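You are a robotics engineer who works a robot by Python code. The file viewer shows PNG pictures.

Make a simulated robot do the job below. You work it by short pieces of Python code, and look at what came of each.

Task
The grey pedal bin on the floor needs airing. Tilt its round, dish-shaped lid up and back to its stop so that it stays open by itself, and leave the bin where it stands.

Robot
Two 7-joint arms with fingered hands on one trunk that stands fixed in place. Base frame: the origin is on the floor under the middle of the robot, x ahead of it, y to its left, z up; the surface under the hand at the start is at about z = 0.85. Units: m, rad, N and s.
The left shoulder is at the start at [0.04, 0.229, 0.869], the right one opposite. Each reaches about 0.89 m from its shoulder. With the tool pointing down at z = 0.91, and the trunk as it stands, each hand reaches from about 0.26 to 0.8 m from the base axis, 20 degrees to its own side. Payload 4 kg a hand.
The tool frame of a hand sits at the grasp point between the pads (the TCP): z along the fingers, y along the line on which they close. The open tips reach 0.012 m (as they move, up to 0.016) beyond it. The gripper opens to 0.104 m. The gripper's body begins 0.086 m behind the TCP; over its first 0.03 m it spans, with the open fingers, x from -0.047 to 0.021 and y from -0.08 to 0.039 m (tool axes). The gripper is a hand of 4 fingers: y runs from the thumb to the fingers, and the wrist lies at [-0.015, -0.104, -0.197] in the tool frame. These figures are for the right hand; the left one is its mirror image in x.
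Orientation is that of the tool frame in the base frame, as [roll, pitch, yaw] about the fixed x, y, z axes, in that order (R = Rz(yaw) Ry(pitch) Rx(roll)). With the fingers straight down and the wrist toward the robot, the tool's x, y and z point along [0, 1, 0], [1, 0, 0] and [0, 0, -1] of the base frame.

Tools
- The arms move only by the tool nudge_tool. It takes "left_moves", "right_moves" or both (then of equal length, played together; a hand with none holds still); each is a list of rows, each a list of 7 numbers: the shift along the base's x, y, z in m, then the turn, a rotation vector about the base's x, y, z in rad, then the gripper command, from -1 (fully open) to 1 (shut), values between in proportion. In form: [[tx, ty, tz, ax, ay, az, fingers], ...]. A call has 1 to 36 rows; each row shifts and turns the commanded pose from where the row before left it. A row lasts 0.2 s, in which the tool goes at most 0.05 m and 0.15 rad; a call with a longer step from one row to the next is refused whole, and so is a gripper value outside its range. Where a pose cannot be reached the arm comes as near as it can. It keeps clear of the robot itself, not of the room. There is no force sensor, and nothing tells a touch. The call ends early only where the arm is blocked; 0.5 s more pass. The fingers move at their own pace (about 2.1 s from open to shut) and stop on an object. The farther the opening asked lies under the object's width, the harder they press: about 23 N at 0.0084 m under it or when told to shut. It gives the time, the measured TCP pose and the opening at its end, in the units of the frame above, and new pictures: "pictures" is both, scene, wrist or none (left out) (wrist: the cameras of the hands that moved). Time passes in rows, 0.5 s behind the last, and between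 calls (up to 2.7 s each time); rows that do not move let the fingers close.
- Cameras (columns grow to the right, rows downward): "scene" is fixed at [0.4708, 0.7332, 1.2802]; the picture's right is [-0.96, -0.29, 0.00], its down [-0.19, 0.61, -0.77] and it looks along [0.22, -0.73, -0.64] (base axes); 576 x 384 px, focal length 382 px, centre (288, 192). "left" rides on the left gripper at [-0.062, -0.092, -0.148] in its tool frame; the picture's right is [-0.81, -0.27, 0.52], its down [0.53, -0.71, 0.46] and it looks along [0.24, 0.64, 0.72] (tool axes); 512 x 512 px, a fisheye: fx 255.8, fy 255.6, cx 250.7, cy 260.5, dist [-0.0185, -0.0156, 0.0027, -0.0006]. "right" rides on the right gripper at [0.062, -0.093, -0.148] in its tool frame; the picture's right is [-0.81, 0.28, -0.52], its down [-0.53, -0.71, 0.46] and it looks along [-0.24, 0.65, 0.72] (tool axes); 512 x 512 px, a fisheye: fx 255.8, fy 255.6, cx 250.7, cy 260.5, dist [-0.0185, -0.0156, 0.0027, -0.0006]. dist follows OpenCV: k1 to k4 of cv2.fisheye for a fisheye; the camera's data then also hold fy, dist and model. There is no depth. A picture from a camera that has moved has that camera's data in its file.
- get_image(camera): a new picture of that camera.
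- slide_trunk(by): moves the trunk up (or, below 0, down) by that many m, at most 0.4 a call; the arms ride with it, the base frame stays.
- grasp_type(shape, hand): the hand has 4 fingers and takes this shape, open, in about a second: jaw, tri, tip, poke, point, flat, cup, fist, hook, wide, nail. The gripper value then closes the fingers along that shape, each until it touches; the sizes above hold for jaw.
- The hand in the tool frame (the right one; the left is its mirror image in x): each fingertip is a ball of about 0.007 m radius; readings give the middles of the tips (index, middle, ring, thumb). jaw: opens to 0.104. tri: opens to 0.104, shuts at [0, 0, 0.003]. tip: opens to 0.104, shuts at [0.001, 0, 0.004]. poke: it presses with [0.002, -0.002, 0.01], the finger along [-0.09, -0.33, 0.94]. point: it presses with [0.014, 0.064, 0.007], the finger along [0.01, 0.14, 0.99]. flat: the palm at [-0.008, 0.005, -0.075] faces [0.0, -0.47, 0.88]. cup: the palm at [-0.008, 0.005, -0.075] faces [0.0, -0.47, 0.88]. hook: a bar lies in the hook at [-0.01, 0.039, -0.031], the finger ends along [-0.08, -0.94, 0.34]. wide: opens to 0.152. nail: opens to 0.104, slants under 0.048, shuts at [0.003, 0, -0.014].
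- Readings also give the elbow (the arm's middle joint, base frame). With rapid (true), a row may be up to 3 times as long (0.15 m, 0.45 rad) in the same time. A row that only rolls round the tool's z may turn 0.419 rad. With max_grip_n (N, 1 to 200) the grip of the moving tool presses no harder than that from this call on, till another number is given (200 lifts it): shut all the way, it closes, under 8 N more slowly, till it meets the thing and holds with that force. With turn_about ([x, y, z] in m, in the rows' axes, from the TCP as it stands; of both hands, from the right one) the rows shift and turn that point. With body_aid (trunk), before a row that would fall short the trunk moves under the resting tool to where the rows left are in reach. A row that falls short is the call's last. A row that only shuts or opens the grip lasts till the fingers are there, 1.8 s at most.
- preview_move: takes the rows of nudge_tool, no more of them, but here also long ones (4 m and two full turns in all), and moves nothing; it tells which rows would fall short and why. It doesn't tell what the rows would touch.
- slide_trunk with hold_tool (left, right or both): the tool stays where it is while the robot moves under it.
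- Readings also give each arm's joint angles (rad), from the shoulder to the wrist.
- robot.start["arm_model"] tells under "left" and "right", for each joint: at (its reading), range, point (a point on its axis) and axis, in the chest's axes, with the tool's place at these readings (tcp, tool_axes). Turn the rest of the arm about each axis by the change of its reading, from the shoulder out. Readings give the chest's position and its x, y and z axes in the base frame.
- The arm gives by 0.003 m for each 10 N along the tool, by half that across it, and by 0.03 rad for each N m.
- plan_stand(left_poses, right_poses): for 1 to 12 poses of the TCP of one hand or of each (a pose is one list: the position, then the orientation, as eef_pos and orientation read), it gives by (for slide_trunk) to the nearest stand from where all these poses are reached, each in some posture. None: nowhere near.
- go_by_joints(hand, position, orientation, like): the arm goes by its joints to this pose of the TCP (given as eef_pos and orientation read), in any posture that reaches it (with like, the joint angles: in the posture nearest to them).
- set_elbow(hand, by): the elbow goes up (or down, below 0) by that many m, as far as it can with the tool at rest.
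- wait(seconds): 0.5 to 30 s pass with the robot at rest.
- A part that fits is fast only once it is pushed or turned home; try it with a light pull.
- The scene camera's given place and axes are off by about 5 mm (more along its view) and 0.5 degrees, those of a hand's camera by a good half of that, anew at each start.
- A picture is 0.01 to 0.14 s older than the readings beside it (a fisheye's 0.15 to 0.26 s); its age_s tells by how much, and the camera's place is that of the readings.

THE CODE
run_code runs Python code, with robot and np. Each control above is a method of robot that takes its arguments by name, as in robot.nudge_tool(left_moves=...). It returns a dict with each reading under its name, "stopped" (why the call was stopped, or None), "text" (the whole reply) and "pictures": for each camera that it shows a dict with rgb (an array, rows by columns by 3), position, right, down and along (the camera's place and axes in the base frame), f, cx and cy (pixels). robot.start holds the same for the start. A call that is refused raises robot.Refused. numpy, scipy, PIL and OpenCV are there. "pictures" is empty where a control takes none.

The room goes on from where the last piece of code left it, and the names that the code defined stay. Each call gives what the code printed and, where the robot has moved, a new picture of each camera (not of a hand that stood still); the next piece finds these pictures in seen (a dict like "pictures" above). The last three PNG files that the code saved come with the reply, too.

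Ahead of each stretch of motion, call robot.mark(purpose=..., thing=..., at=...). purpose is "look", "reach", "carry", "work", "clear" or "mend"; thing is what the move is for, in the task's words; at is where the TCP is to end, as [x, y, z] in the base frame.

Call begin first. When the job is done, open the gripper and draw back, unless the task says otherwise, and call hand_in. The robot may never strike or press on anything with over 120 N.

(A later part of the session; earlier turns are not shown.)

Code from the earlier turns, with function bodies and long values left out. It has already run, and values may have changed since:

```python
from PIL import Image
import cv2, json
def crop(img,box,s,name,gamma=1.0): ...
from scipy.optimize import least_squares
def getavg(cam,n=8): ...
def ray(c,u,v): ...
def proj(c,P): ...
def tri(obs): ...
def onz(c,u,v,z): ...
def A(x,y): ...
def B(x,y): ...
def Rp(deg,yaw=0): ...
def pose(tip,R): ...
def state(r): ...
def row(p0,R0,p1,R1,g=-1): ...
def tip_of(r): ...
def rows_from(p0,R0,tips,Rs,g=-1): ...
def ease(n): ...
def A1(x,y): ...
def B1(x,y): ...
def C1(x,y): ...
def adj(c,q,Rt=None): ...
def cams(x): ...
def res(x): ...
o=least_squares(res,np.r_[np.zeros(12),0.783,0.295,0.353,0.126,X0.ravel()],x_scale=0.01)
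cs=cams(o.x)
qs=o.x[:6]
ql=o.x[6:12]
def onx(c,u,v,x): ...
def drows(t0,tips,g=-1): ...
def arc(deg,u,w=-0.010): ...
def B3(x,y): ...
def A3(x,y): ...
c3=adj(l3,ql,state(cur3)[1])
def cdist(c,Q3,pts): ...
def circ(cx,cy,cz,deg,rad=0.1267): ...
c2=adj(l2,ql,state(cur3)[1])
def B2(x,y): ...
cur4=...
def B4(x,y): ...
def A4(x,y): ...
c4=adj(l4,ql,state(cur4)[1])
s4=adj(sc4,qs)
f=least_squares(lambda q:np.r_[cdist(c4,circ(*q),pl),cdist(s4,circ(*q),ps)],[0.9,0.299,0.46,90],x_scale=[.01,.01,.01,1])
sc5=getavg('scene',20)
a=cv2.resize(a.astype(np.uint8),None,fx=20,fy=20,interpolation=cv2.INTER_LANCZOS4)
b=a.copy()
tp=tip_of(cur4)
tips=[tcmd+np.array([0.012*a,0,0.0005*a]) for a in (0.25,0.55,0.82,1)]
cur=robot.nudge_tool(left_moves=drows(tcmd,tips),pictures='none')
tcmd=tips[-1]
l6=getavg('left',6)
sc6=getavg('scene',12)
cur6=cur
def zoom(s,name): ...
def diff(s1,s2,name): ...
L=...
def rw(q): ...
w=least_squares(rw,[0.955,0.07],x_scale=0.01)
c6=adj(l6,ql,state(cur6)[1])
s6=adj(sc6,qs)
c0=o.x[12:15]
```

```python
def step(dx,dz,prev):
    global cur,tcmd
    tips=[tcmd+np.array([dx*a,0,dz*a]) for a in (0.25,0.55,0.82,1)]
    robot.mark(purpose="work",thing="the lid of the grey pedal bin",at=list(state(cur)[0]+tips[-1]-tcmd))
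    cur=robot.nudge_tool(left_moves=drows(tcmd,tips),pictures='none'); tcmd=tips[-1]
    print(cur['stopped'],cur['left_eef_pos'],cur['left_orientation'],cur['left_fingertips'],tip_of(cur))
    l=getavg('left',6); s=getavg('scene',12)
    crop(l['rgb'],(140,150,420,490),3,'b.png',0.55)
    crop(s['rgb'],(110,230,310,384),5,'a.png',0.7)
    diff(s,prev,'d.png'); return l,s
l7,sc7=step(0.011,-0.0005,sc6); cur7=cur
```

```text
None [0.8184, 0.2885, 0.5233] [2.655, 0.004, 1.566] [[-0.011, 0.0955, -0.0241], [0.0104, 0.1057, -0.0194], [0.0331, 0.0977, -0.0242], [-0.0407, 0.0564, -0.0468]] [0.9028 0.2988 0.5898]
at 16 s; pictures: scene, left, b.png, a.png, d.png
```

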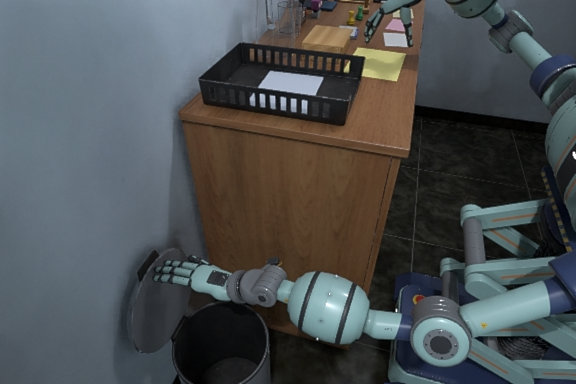

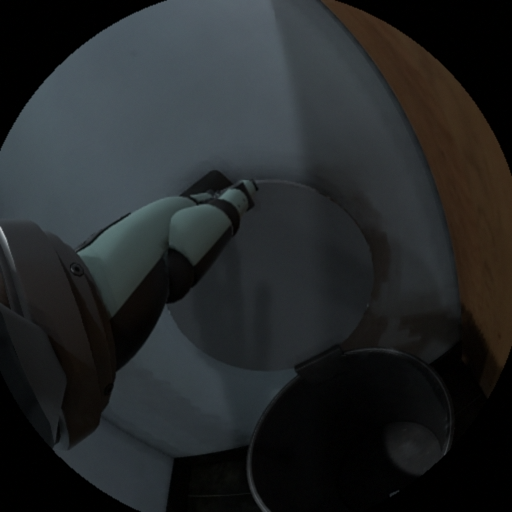

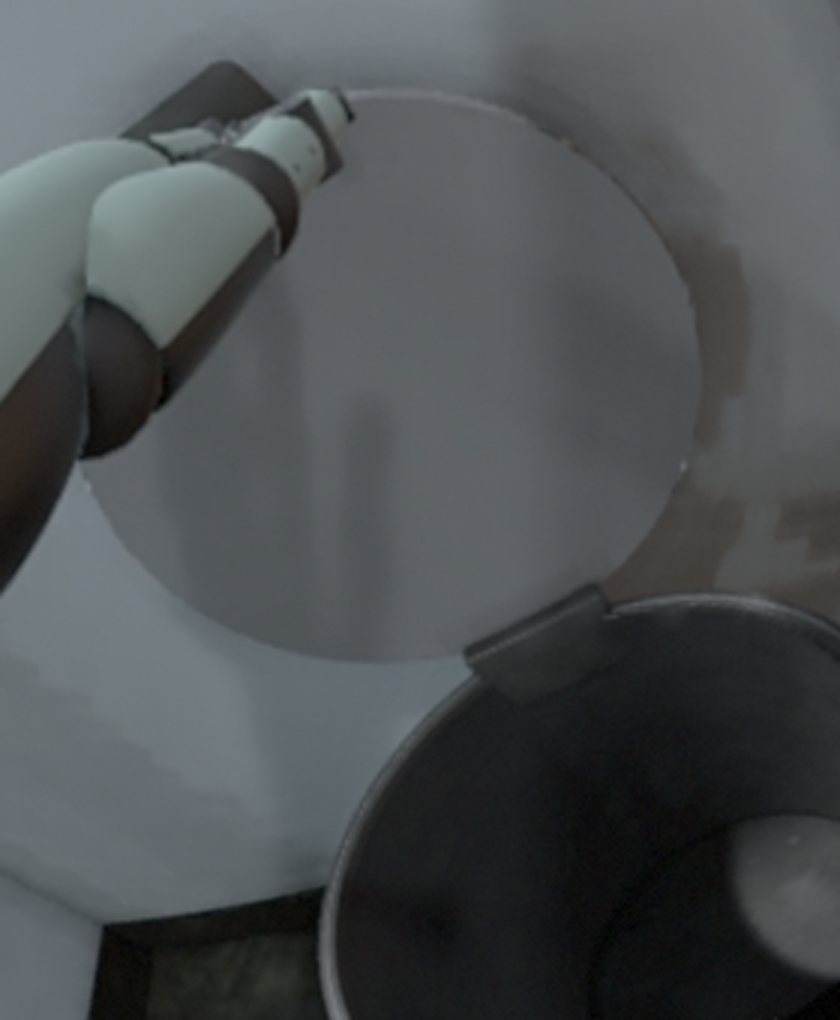

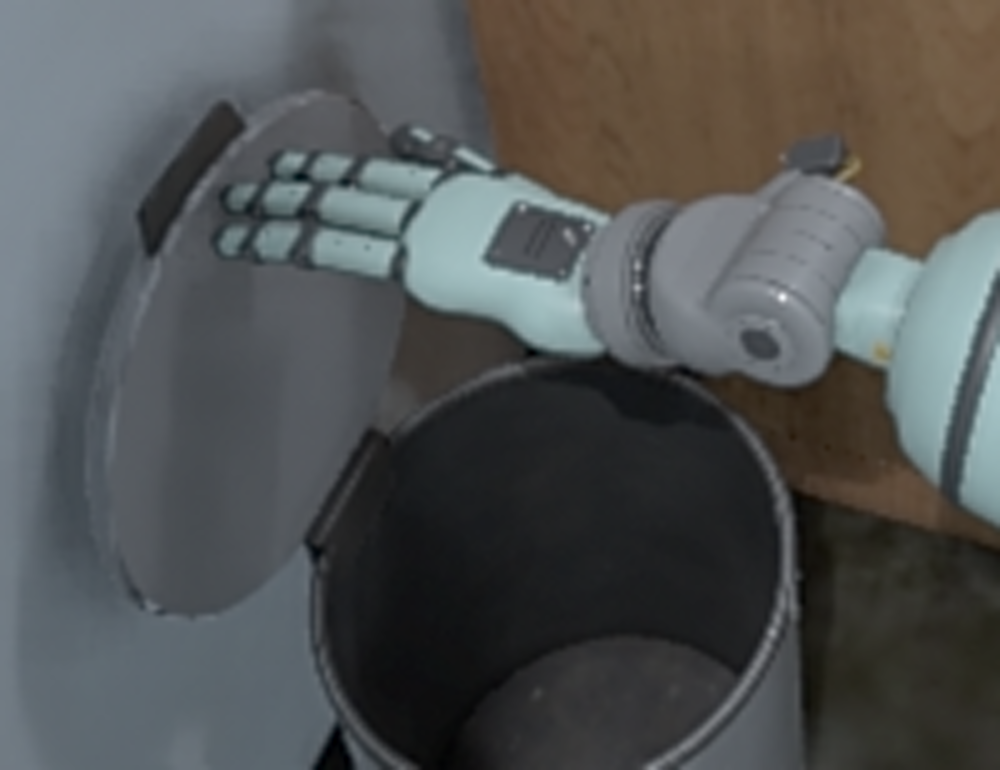

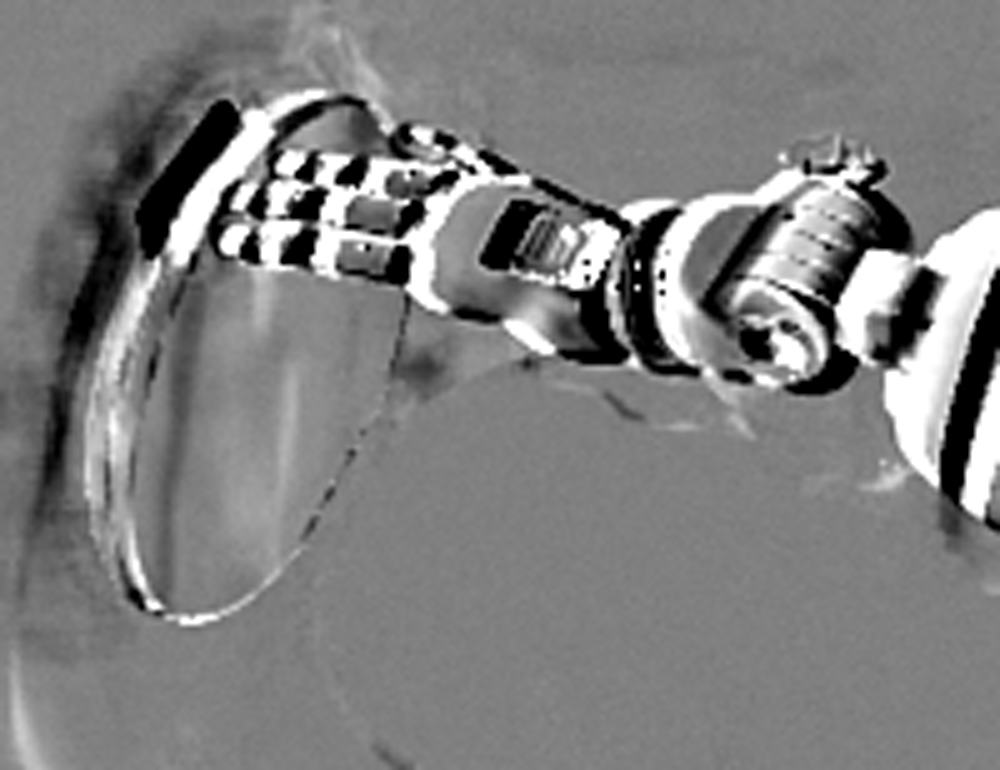

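```python
sc8=getavg('scene',16); l8=getavg('left',6)
print(robot.get_image(camera='scene').get('time'))
diff(sc8,sc7,'d.png')
def zoom2(s,x0,y0):
    a=s['rgb'][y0:y0+50,x0:x0+45]; a=np.clip((a-20)/(150-20),0,1)**0.8*255
    return cv2.resize(a.astype(np.uint8),None,fx=12,fy=12,interpolation=cv2.INTER_LANCZOS4)
Image.fromarray(np.hstack([zoom2(sc5,141,245),zoom2(sc6,137,244),zoom2(sc8,132,243)])).save('z.png')
c7=adj(l7,ql,state(cur7)[1]); s7=adj(sc7,qs)
tc=tri([(s7,A4(225,101)),(c7,B4(227,59))]); print(tc)
for x in (0.897,0.9093,tc[0][0]): print(88.2+np.degrees((x-0.897)/0.272))
```

```text
None
(array([0.9249, 0.2664, 0.6141]), [array([-0.1,  0.4]), array([ 0.2, -0.8])])
88.2
90.79094885298129
94.06953713480074
at 16 s; pictures: d.png, z.png
```

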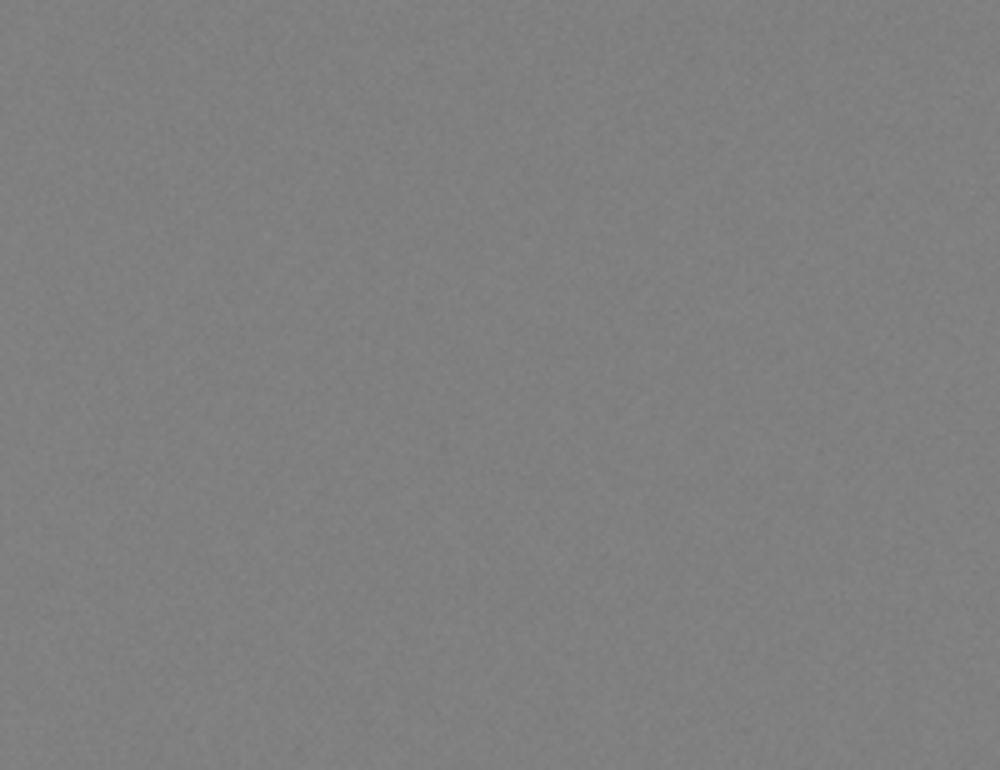

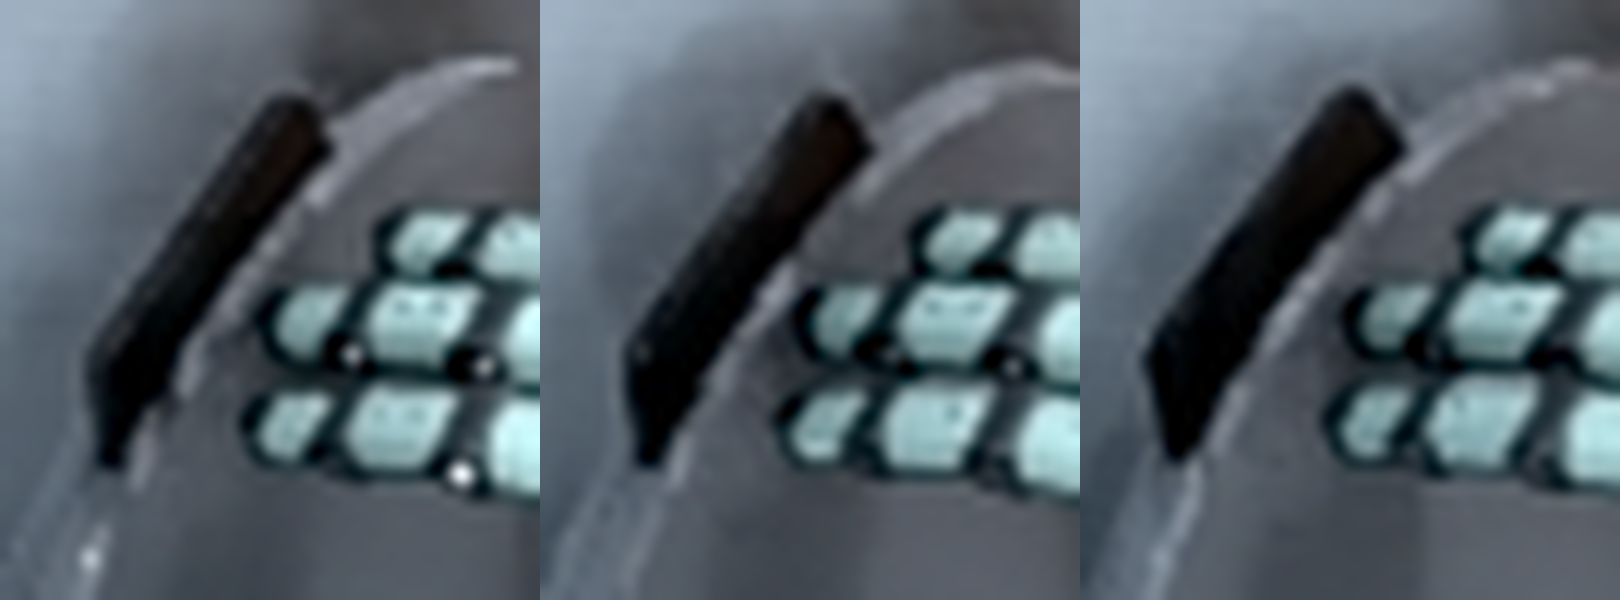

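```python
r=robot.wait(seconds=1.0); print(r['time'])
sc9=getavg('scene',12)
diff(sc9,sc8,'d.png')
```

```text
16.9
at 17 s; pictures: scene, d.png
```

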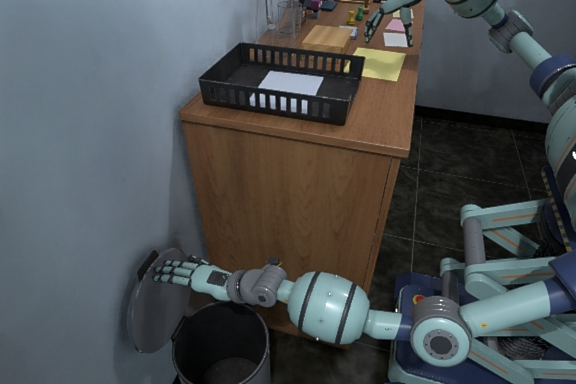

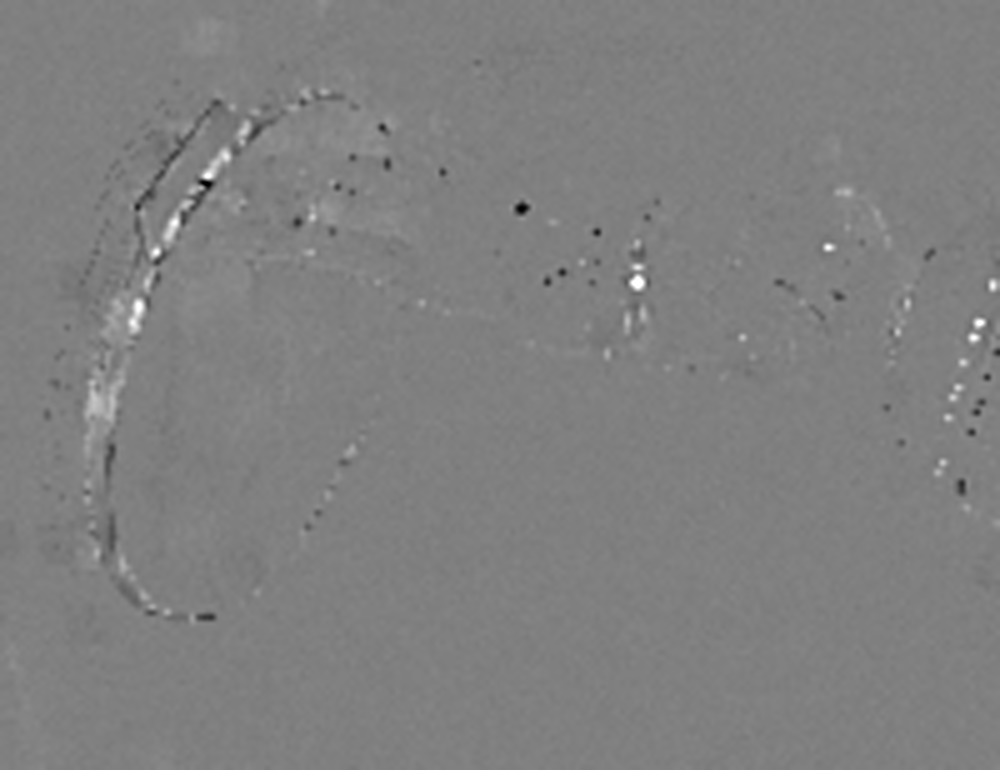

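```python
l10,sc10=step(0.010,-0.0008,sc9); cur10=cur
Image.fromarray(np.hstack([zoom2(sc6,137,244),zoom2(sc9,130,243),zoom2(sc10,130,243)])).save('z.png')
```

```text
None [0.8255, 0.2884, 0.5222] [2.624, 0.0, 1.57] [[-0.011, 0.0955, -0.0241], [0.0101, 0.1041, -0.0168], [0.0331, 0.0977, -0.0242], [-0.0407, 0.0564, -0.0468]] [0.9077 0.2984 0.5883]
at 18 s; pictures: scene, left, a.png, d.png, z.png
```

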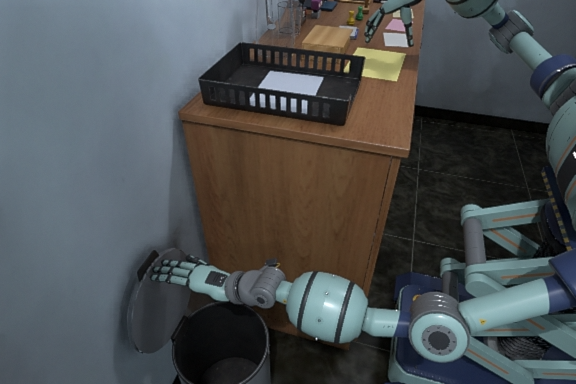

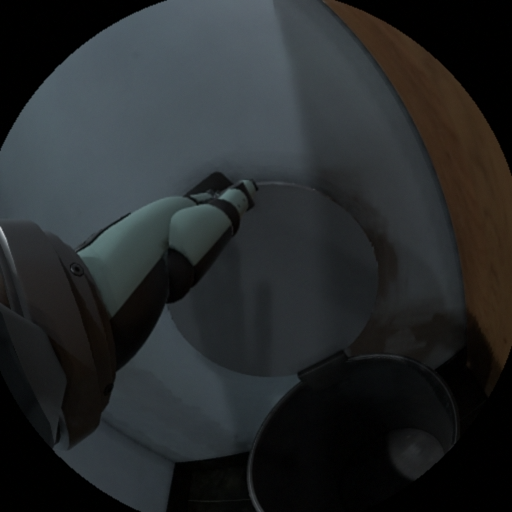

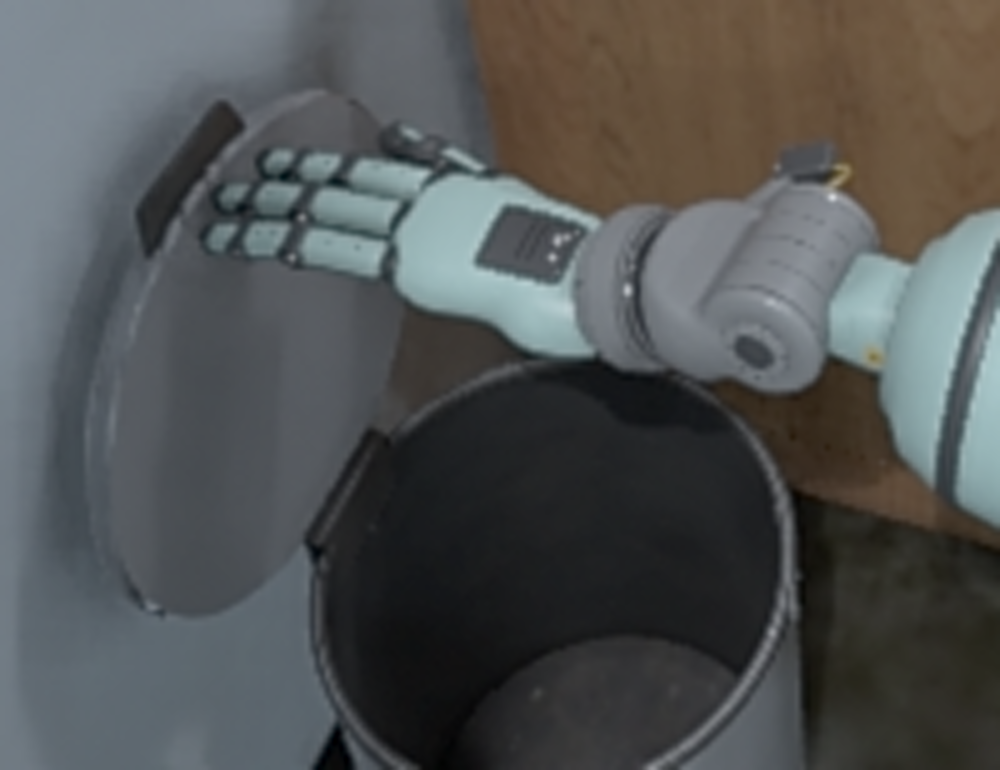

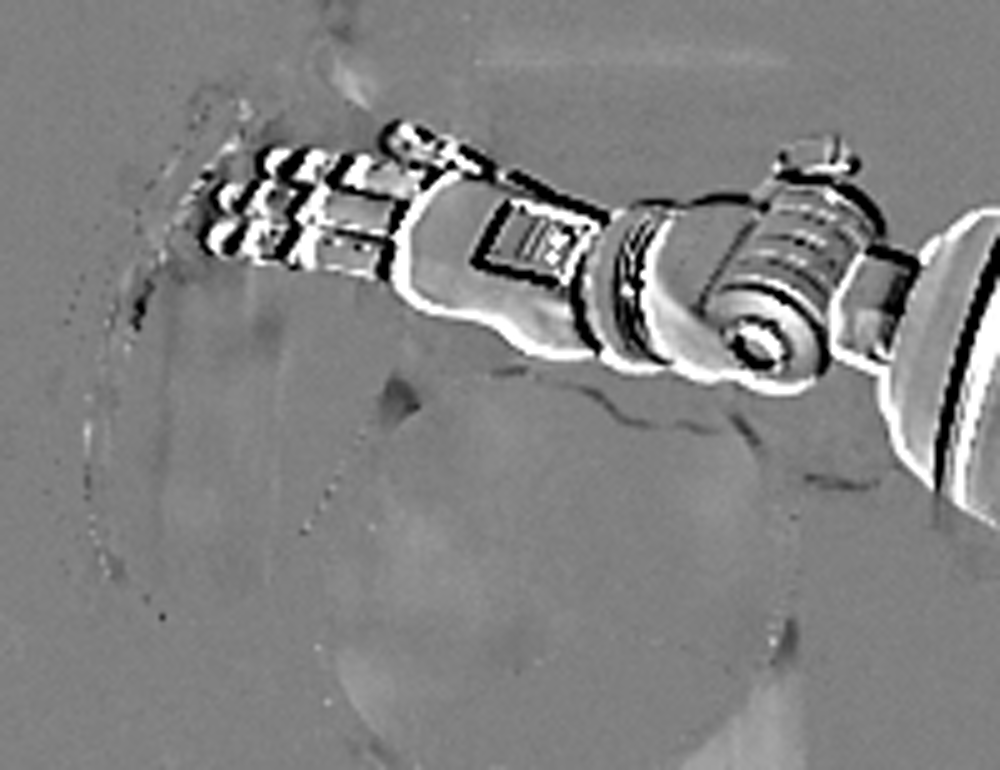

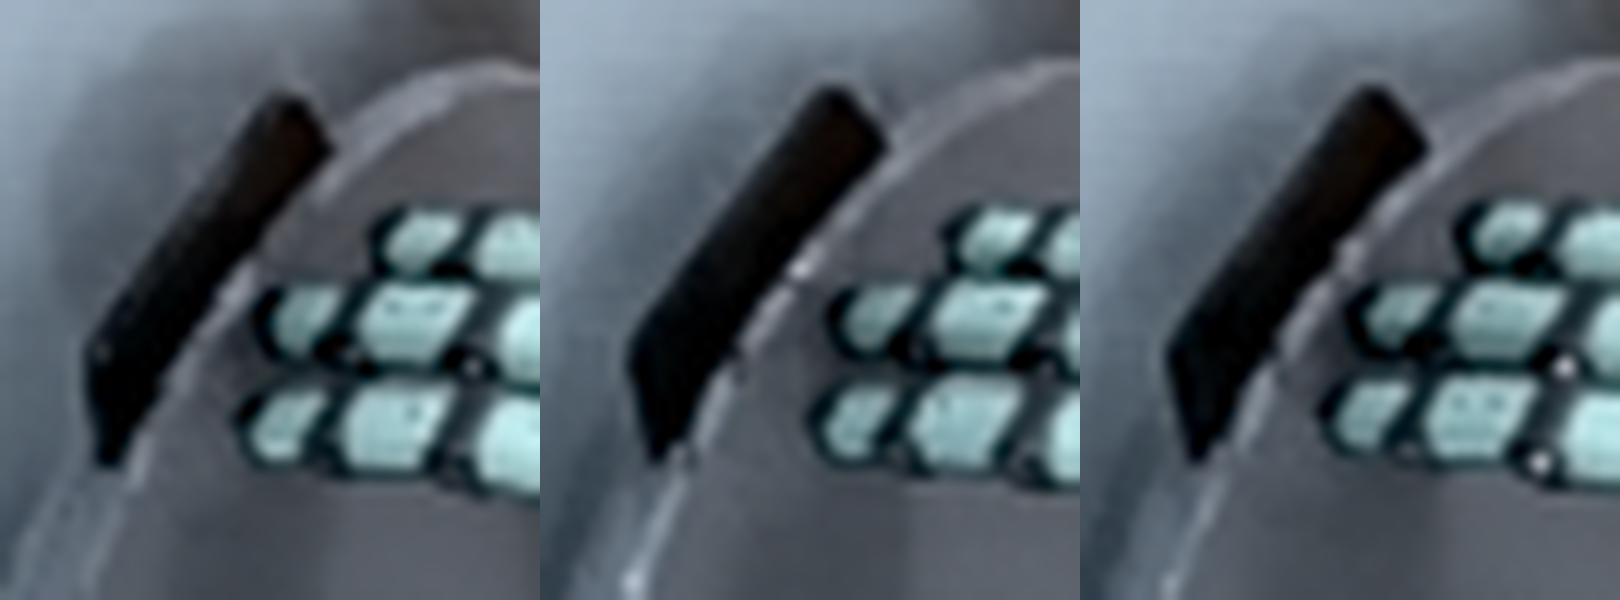

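```python
D=np.array([-0.30,0.02,0.06])
tips=[tcmd+D*np.array([a,a*a,a*a]) for a in ease(11)]
rows=drows(tcmd,tips); pv=robot.preview_move(left_moves=rows)['text']; print(pv)
if 'every row is in reach' in pv:
    robot.mark(purpose="clear",thing="the lid of the grey pedal bin",at=list(state(cur)[0]+D))
    cur=robot.nudge_tool(left_moves=rows,pictures='none'); tcmd=tips[-1]
    print(cur['stopped'],cur['left_eef_pos'],cur['left_orientation'],tip_of(cur))
    sc11=getavg('scene',10)
    diff(sc11,sc10,'d.png'); crop(sc11['rgb'],(110,230,310,384),5,'a.png',0.7)
```

```text
every row is in reach
left fingertips at the last pose, as now bent (base frame): [[0.602, 0.297, 0.649], [0.613, 0.318, 0.647], [0.603, 0.341, 0.649], [0.556, 0.267, 0.65]]
None [0.5295, 0.309, 0.5825] [2.652, 0.004, 1.567] [0.6136 0.319  0.65  ]
at 21 s; pictures: scene, left, d.png, a.png
```

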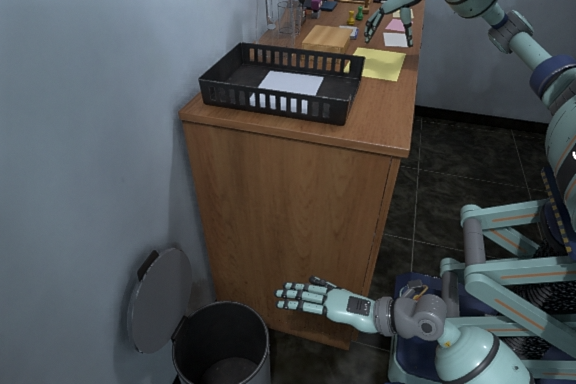

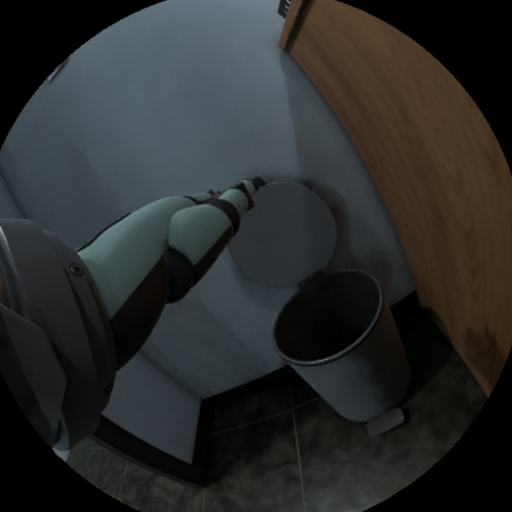

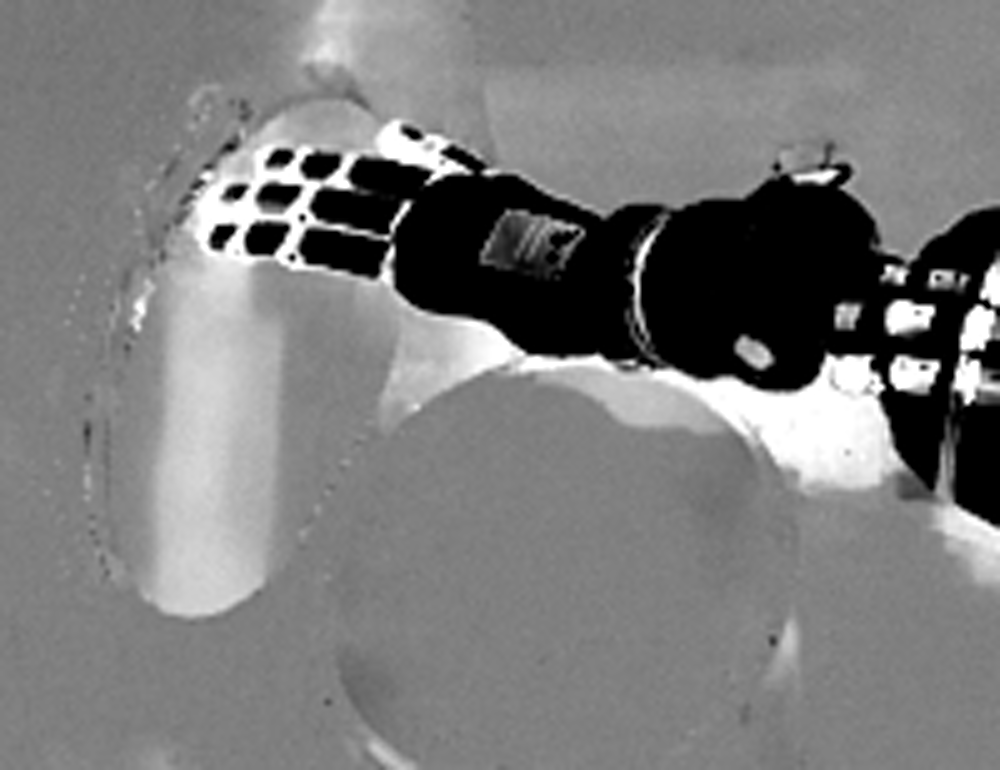

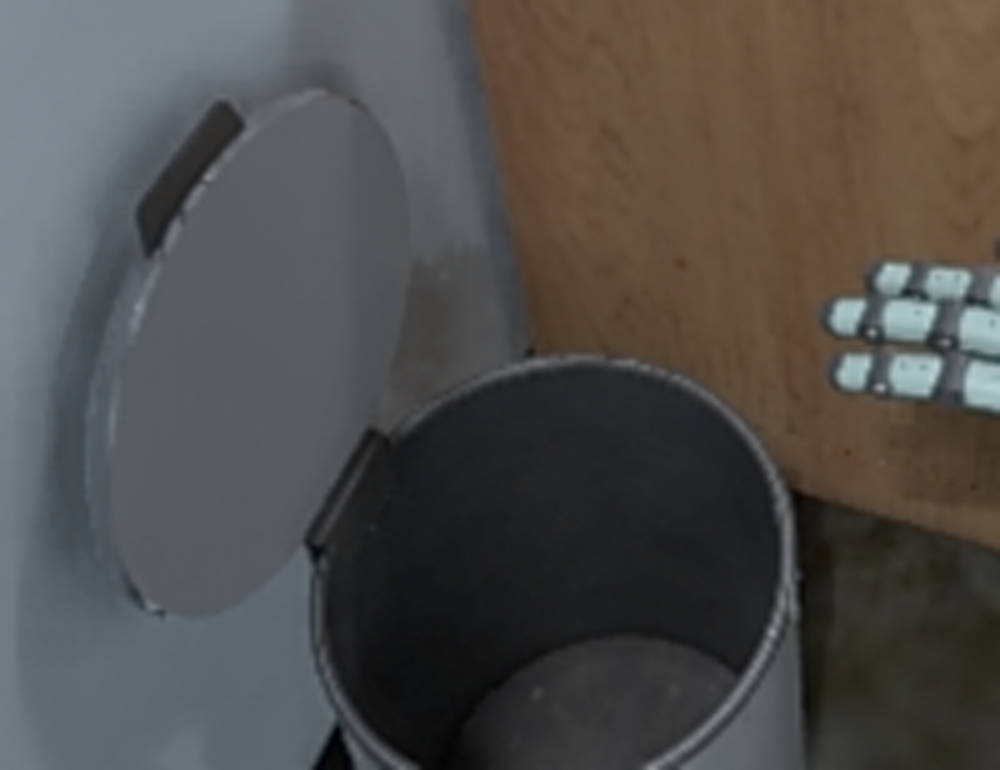

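Request:
hand_in()

```text
Handed in.
```

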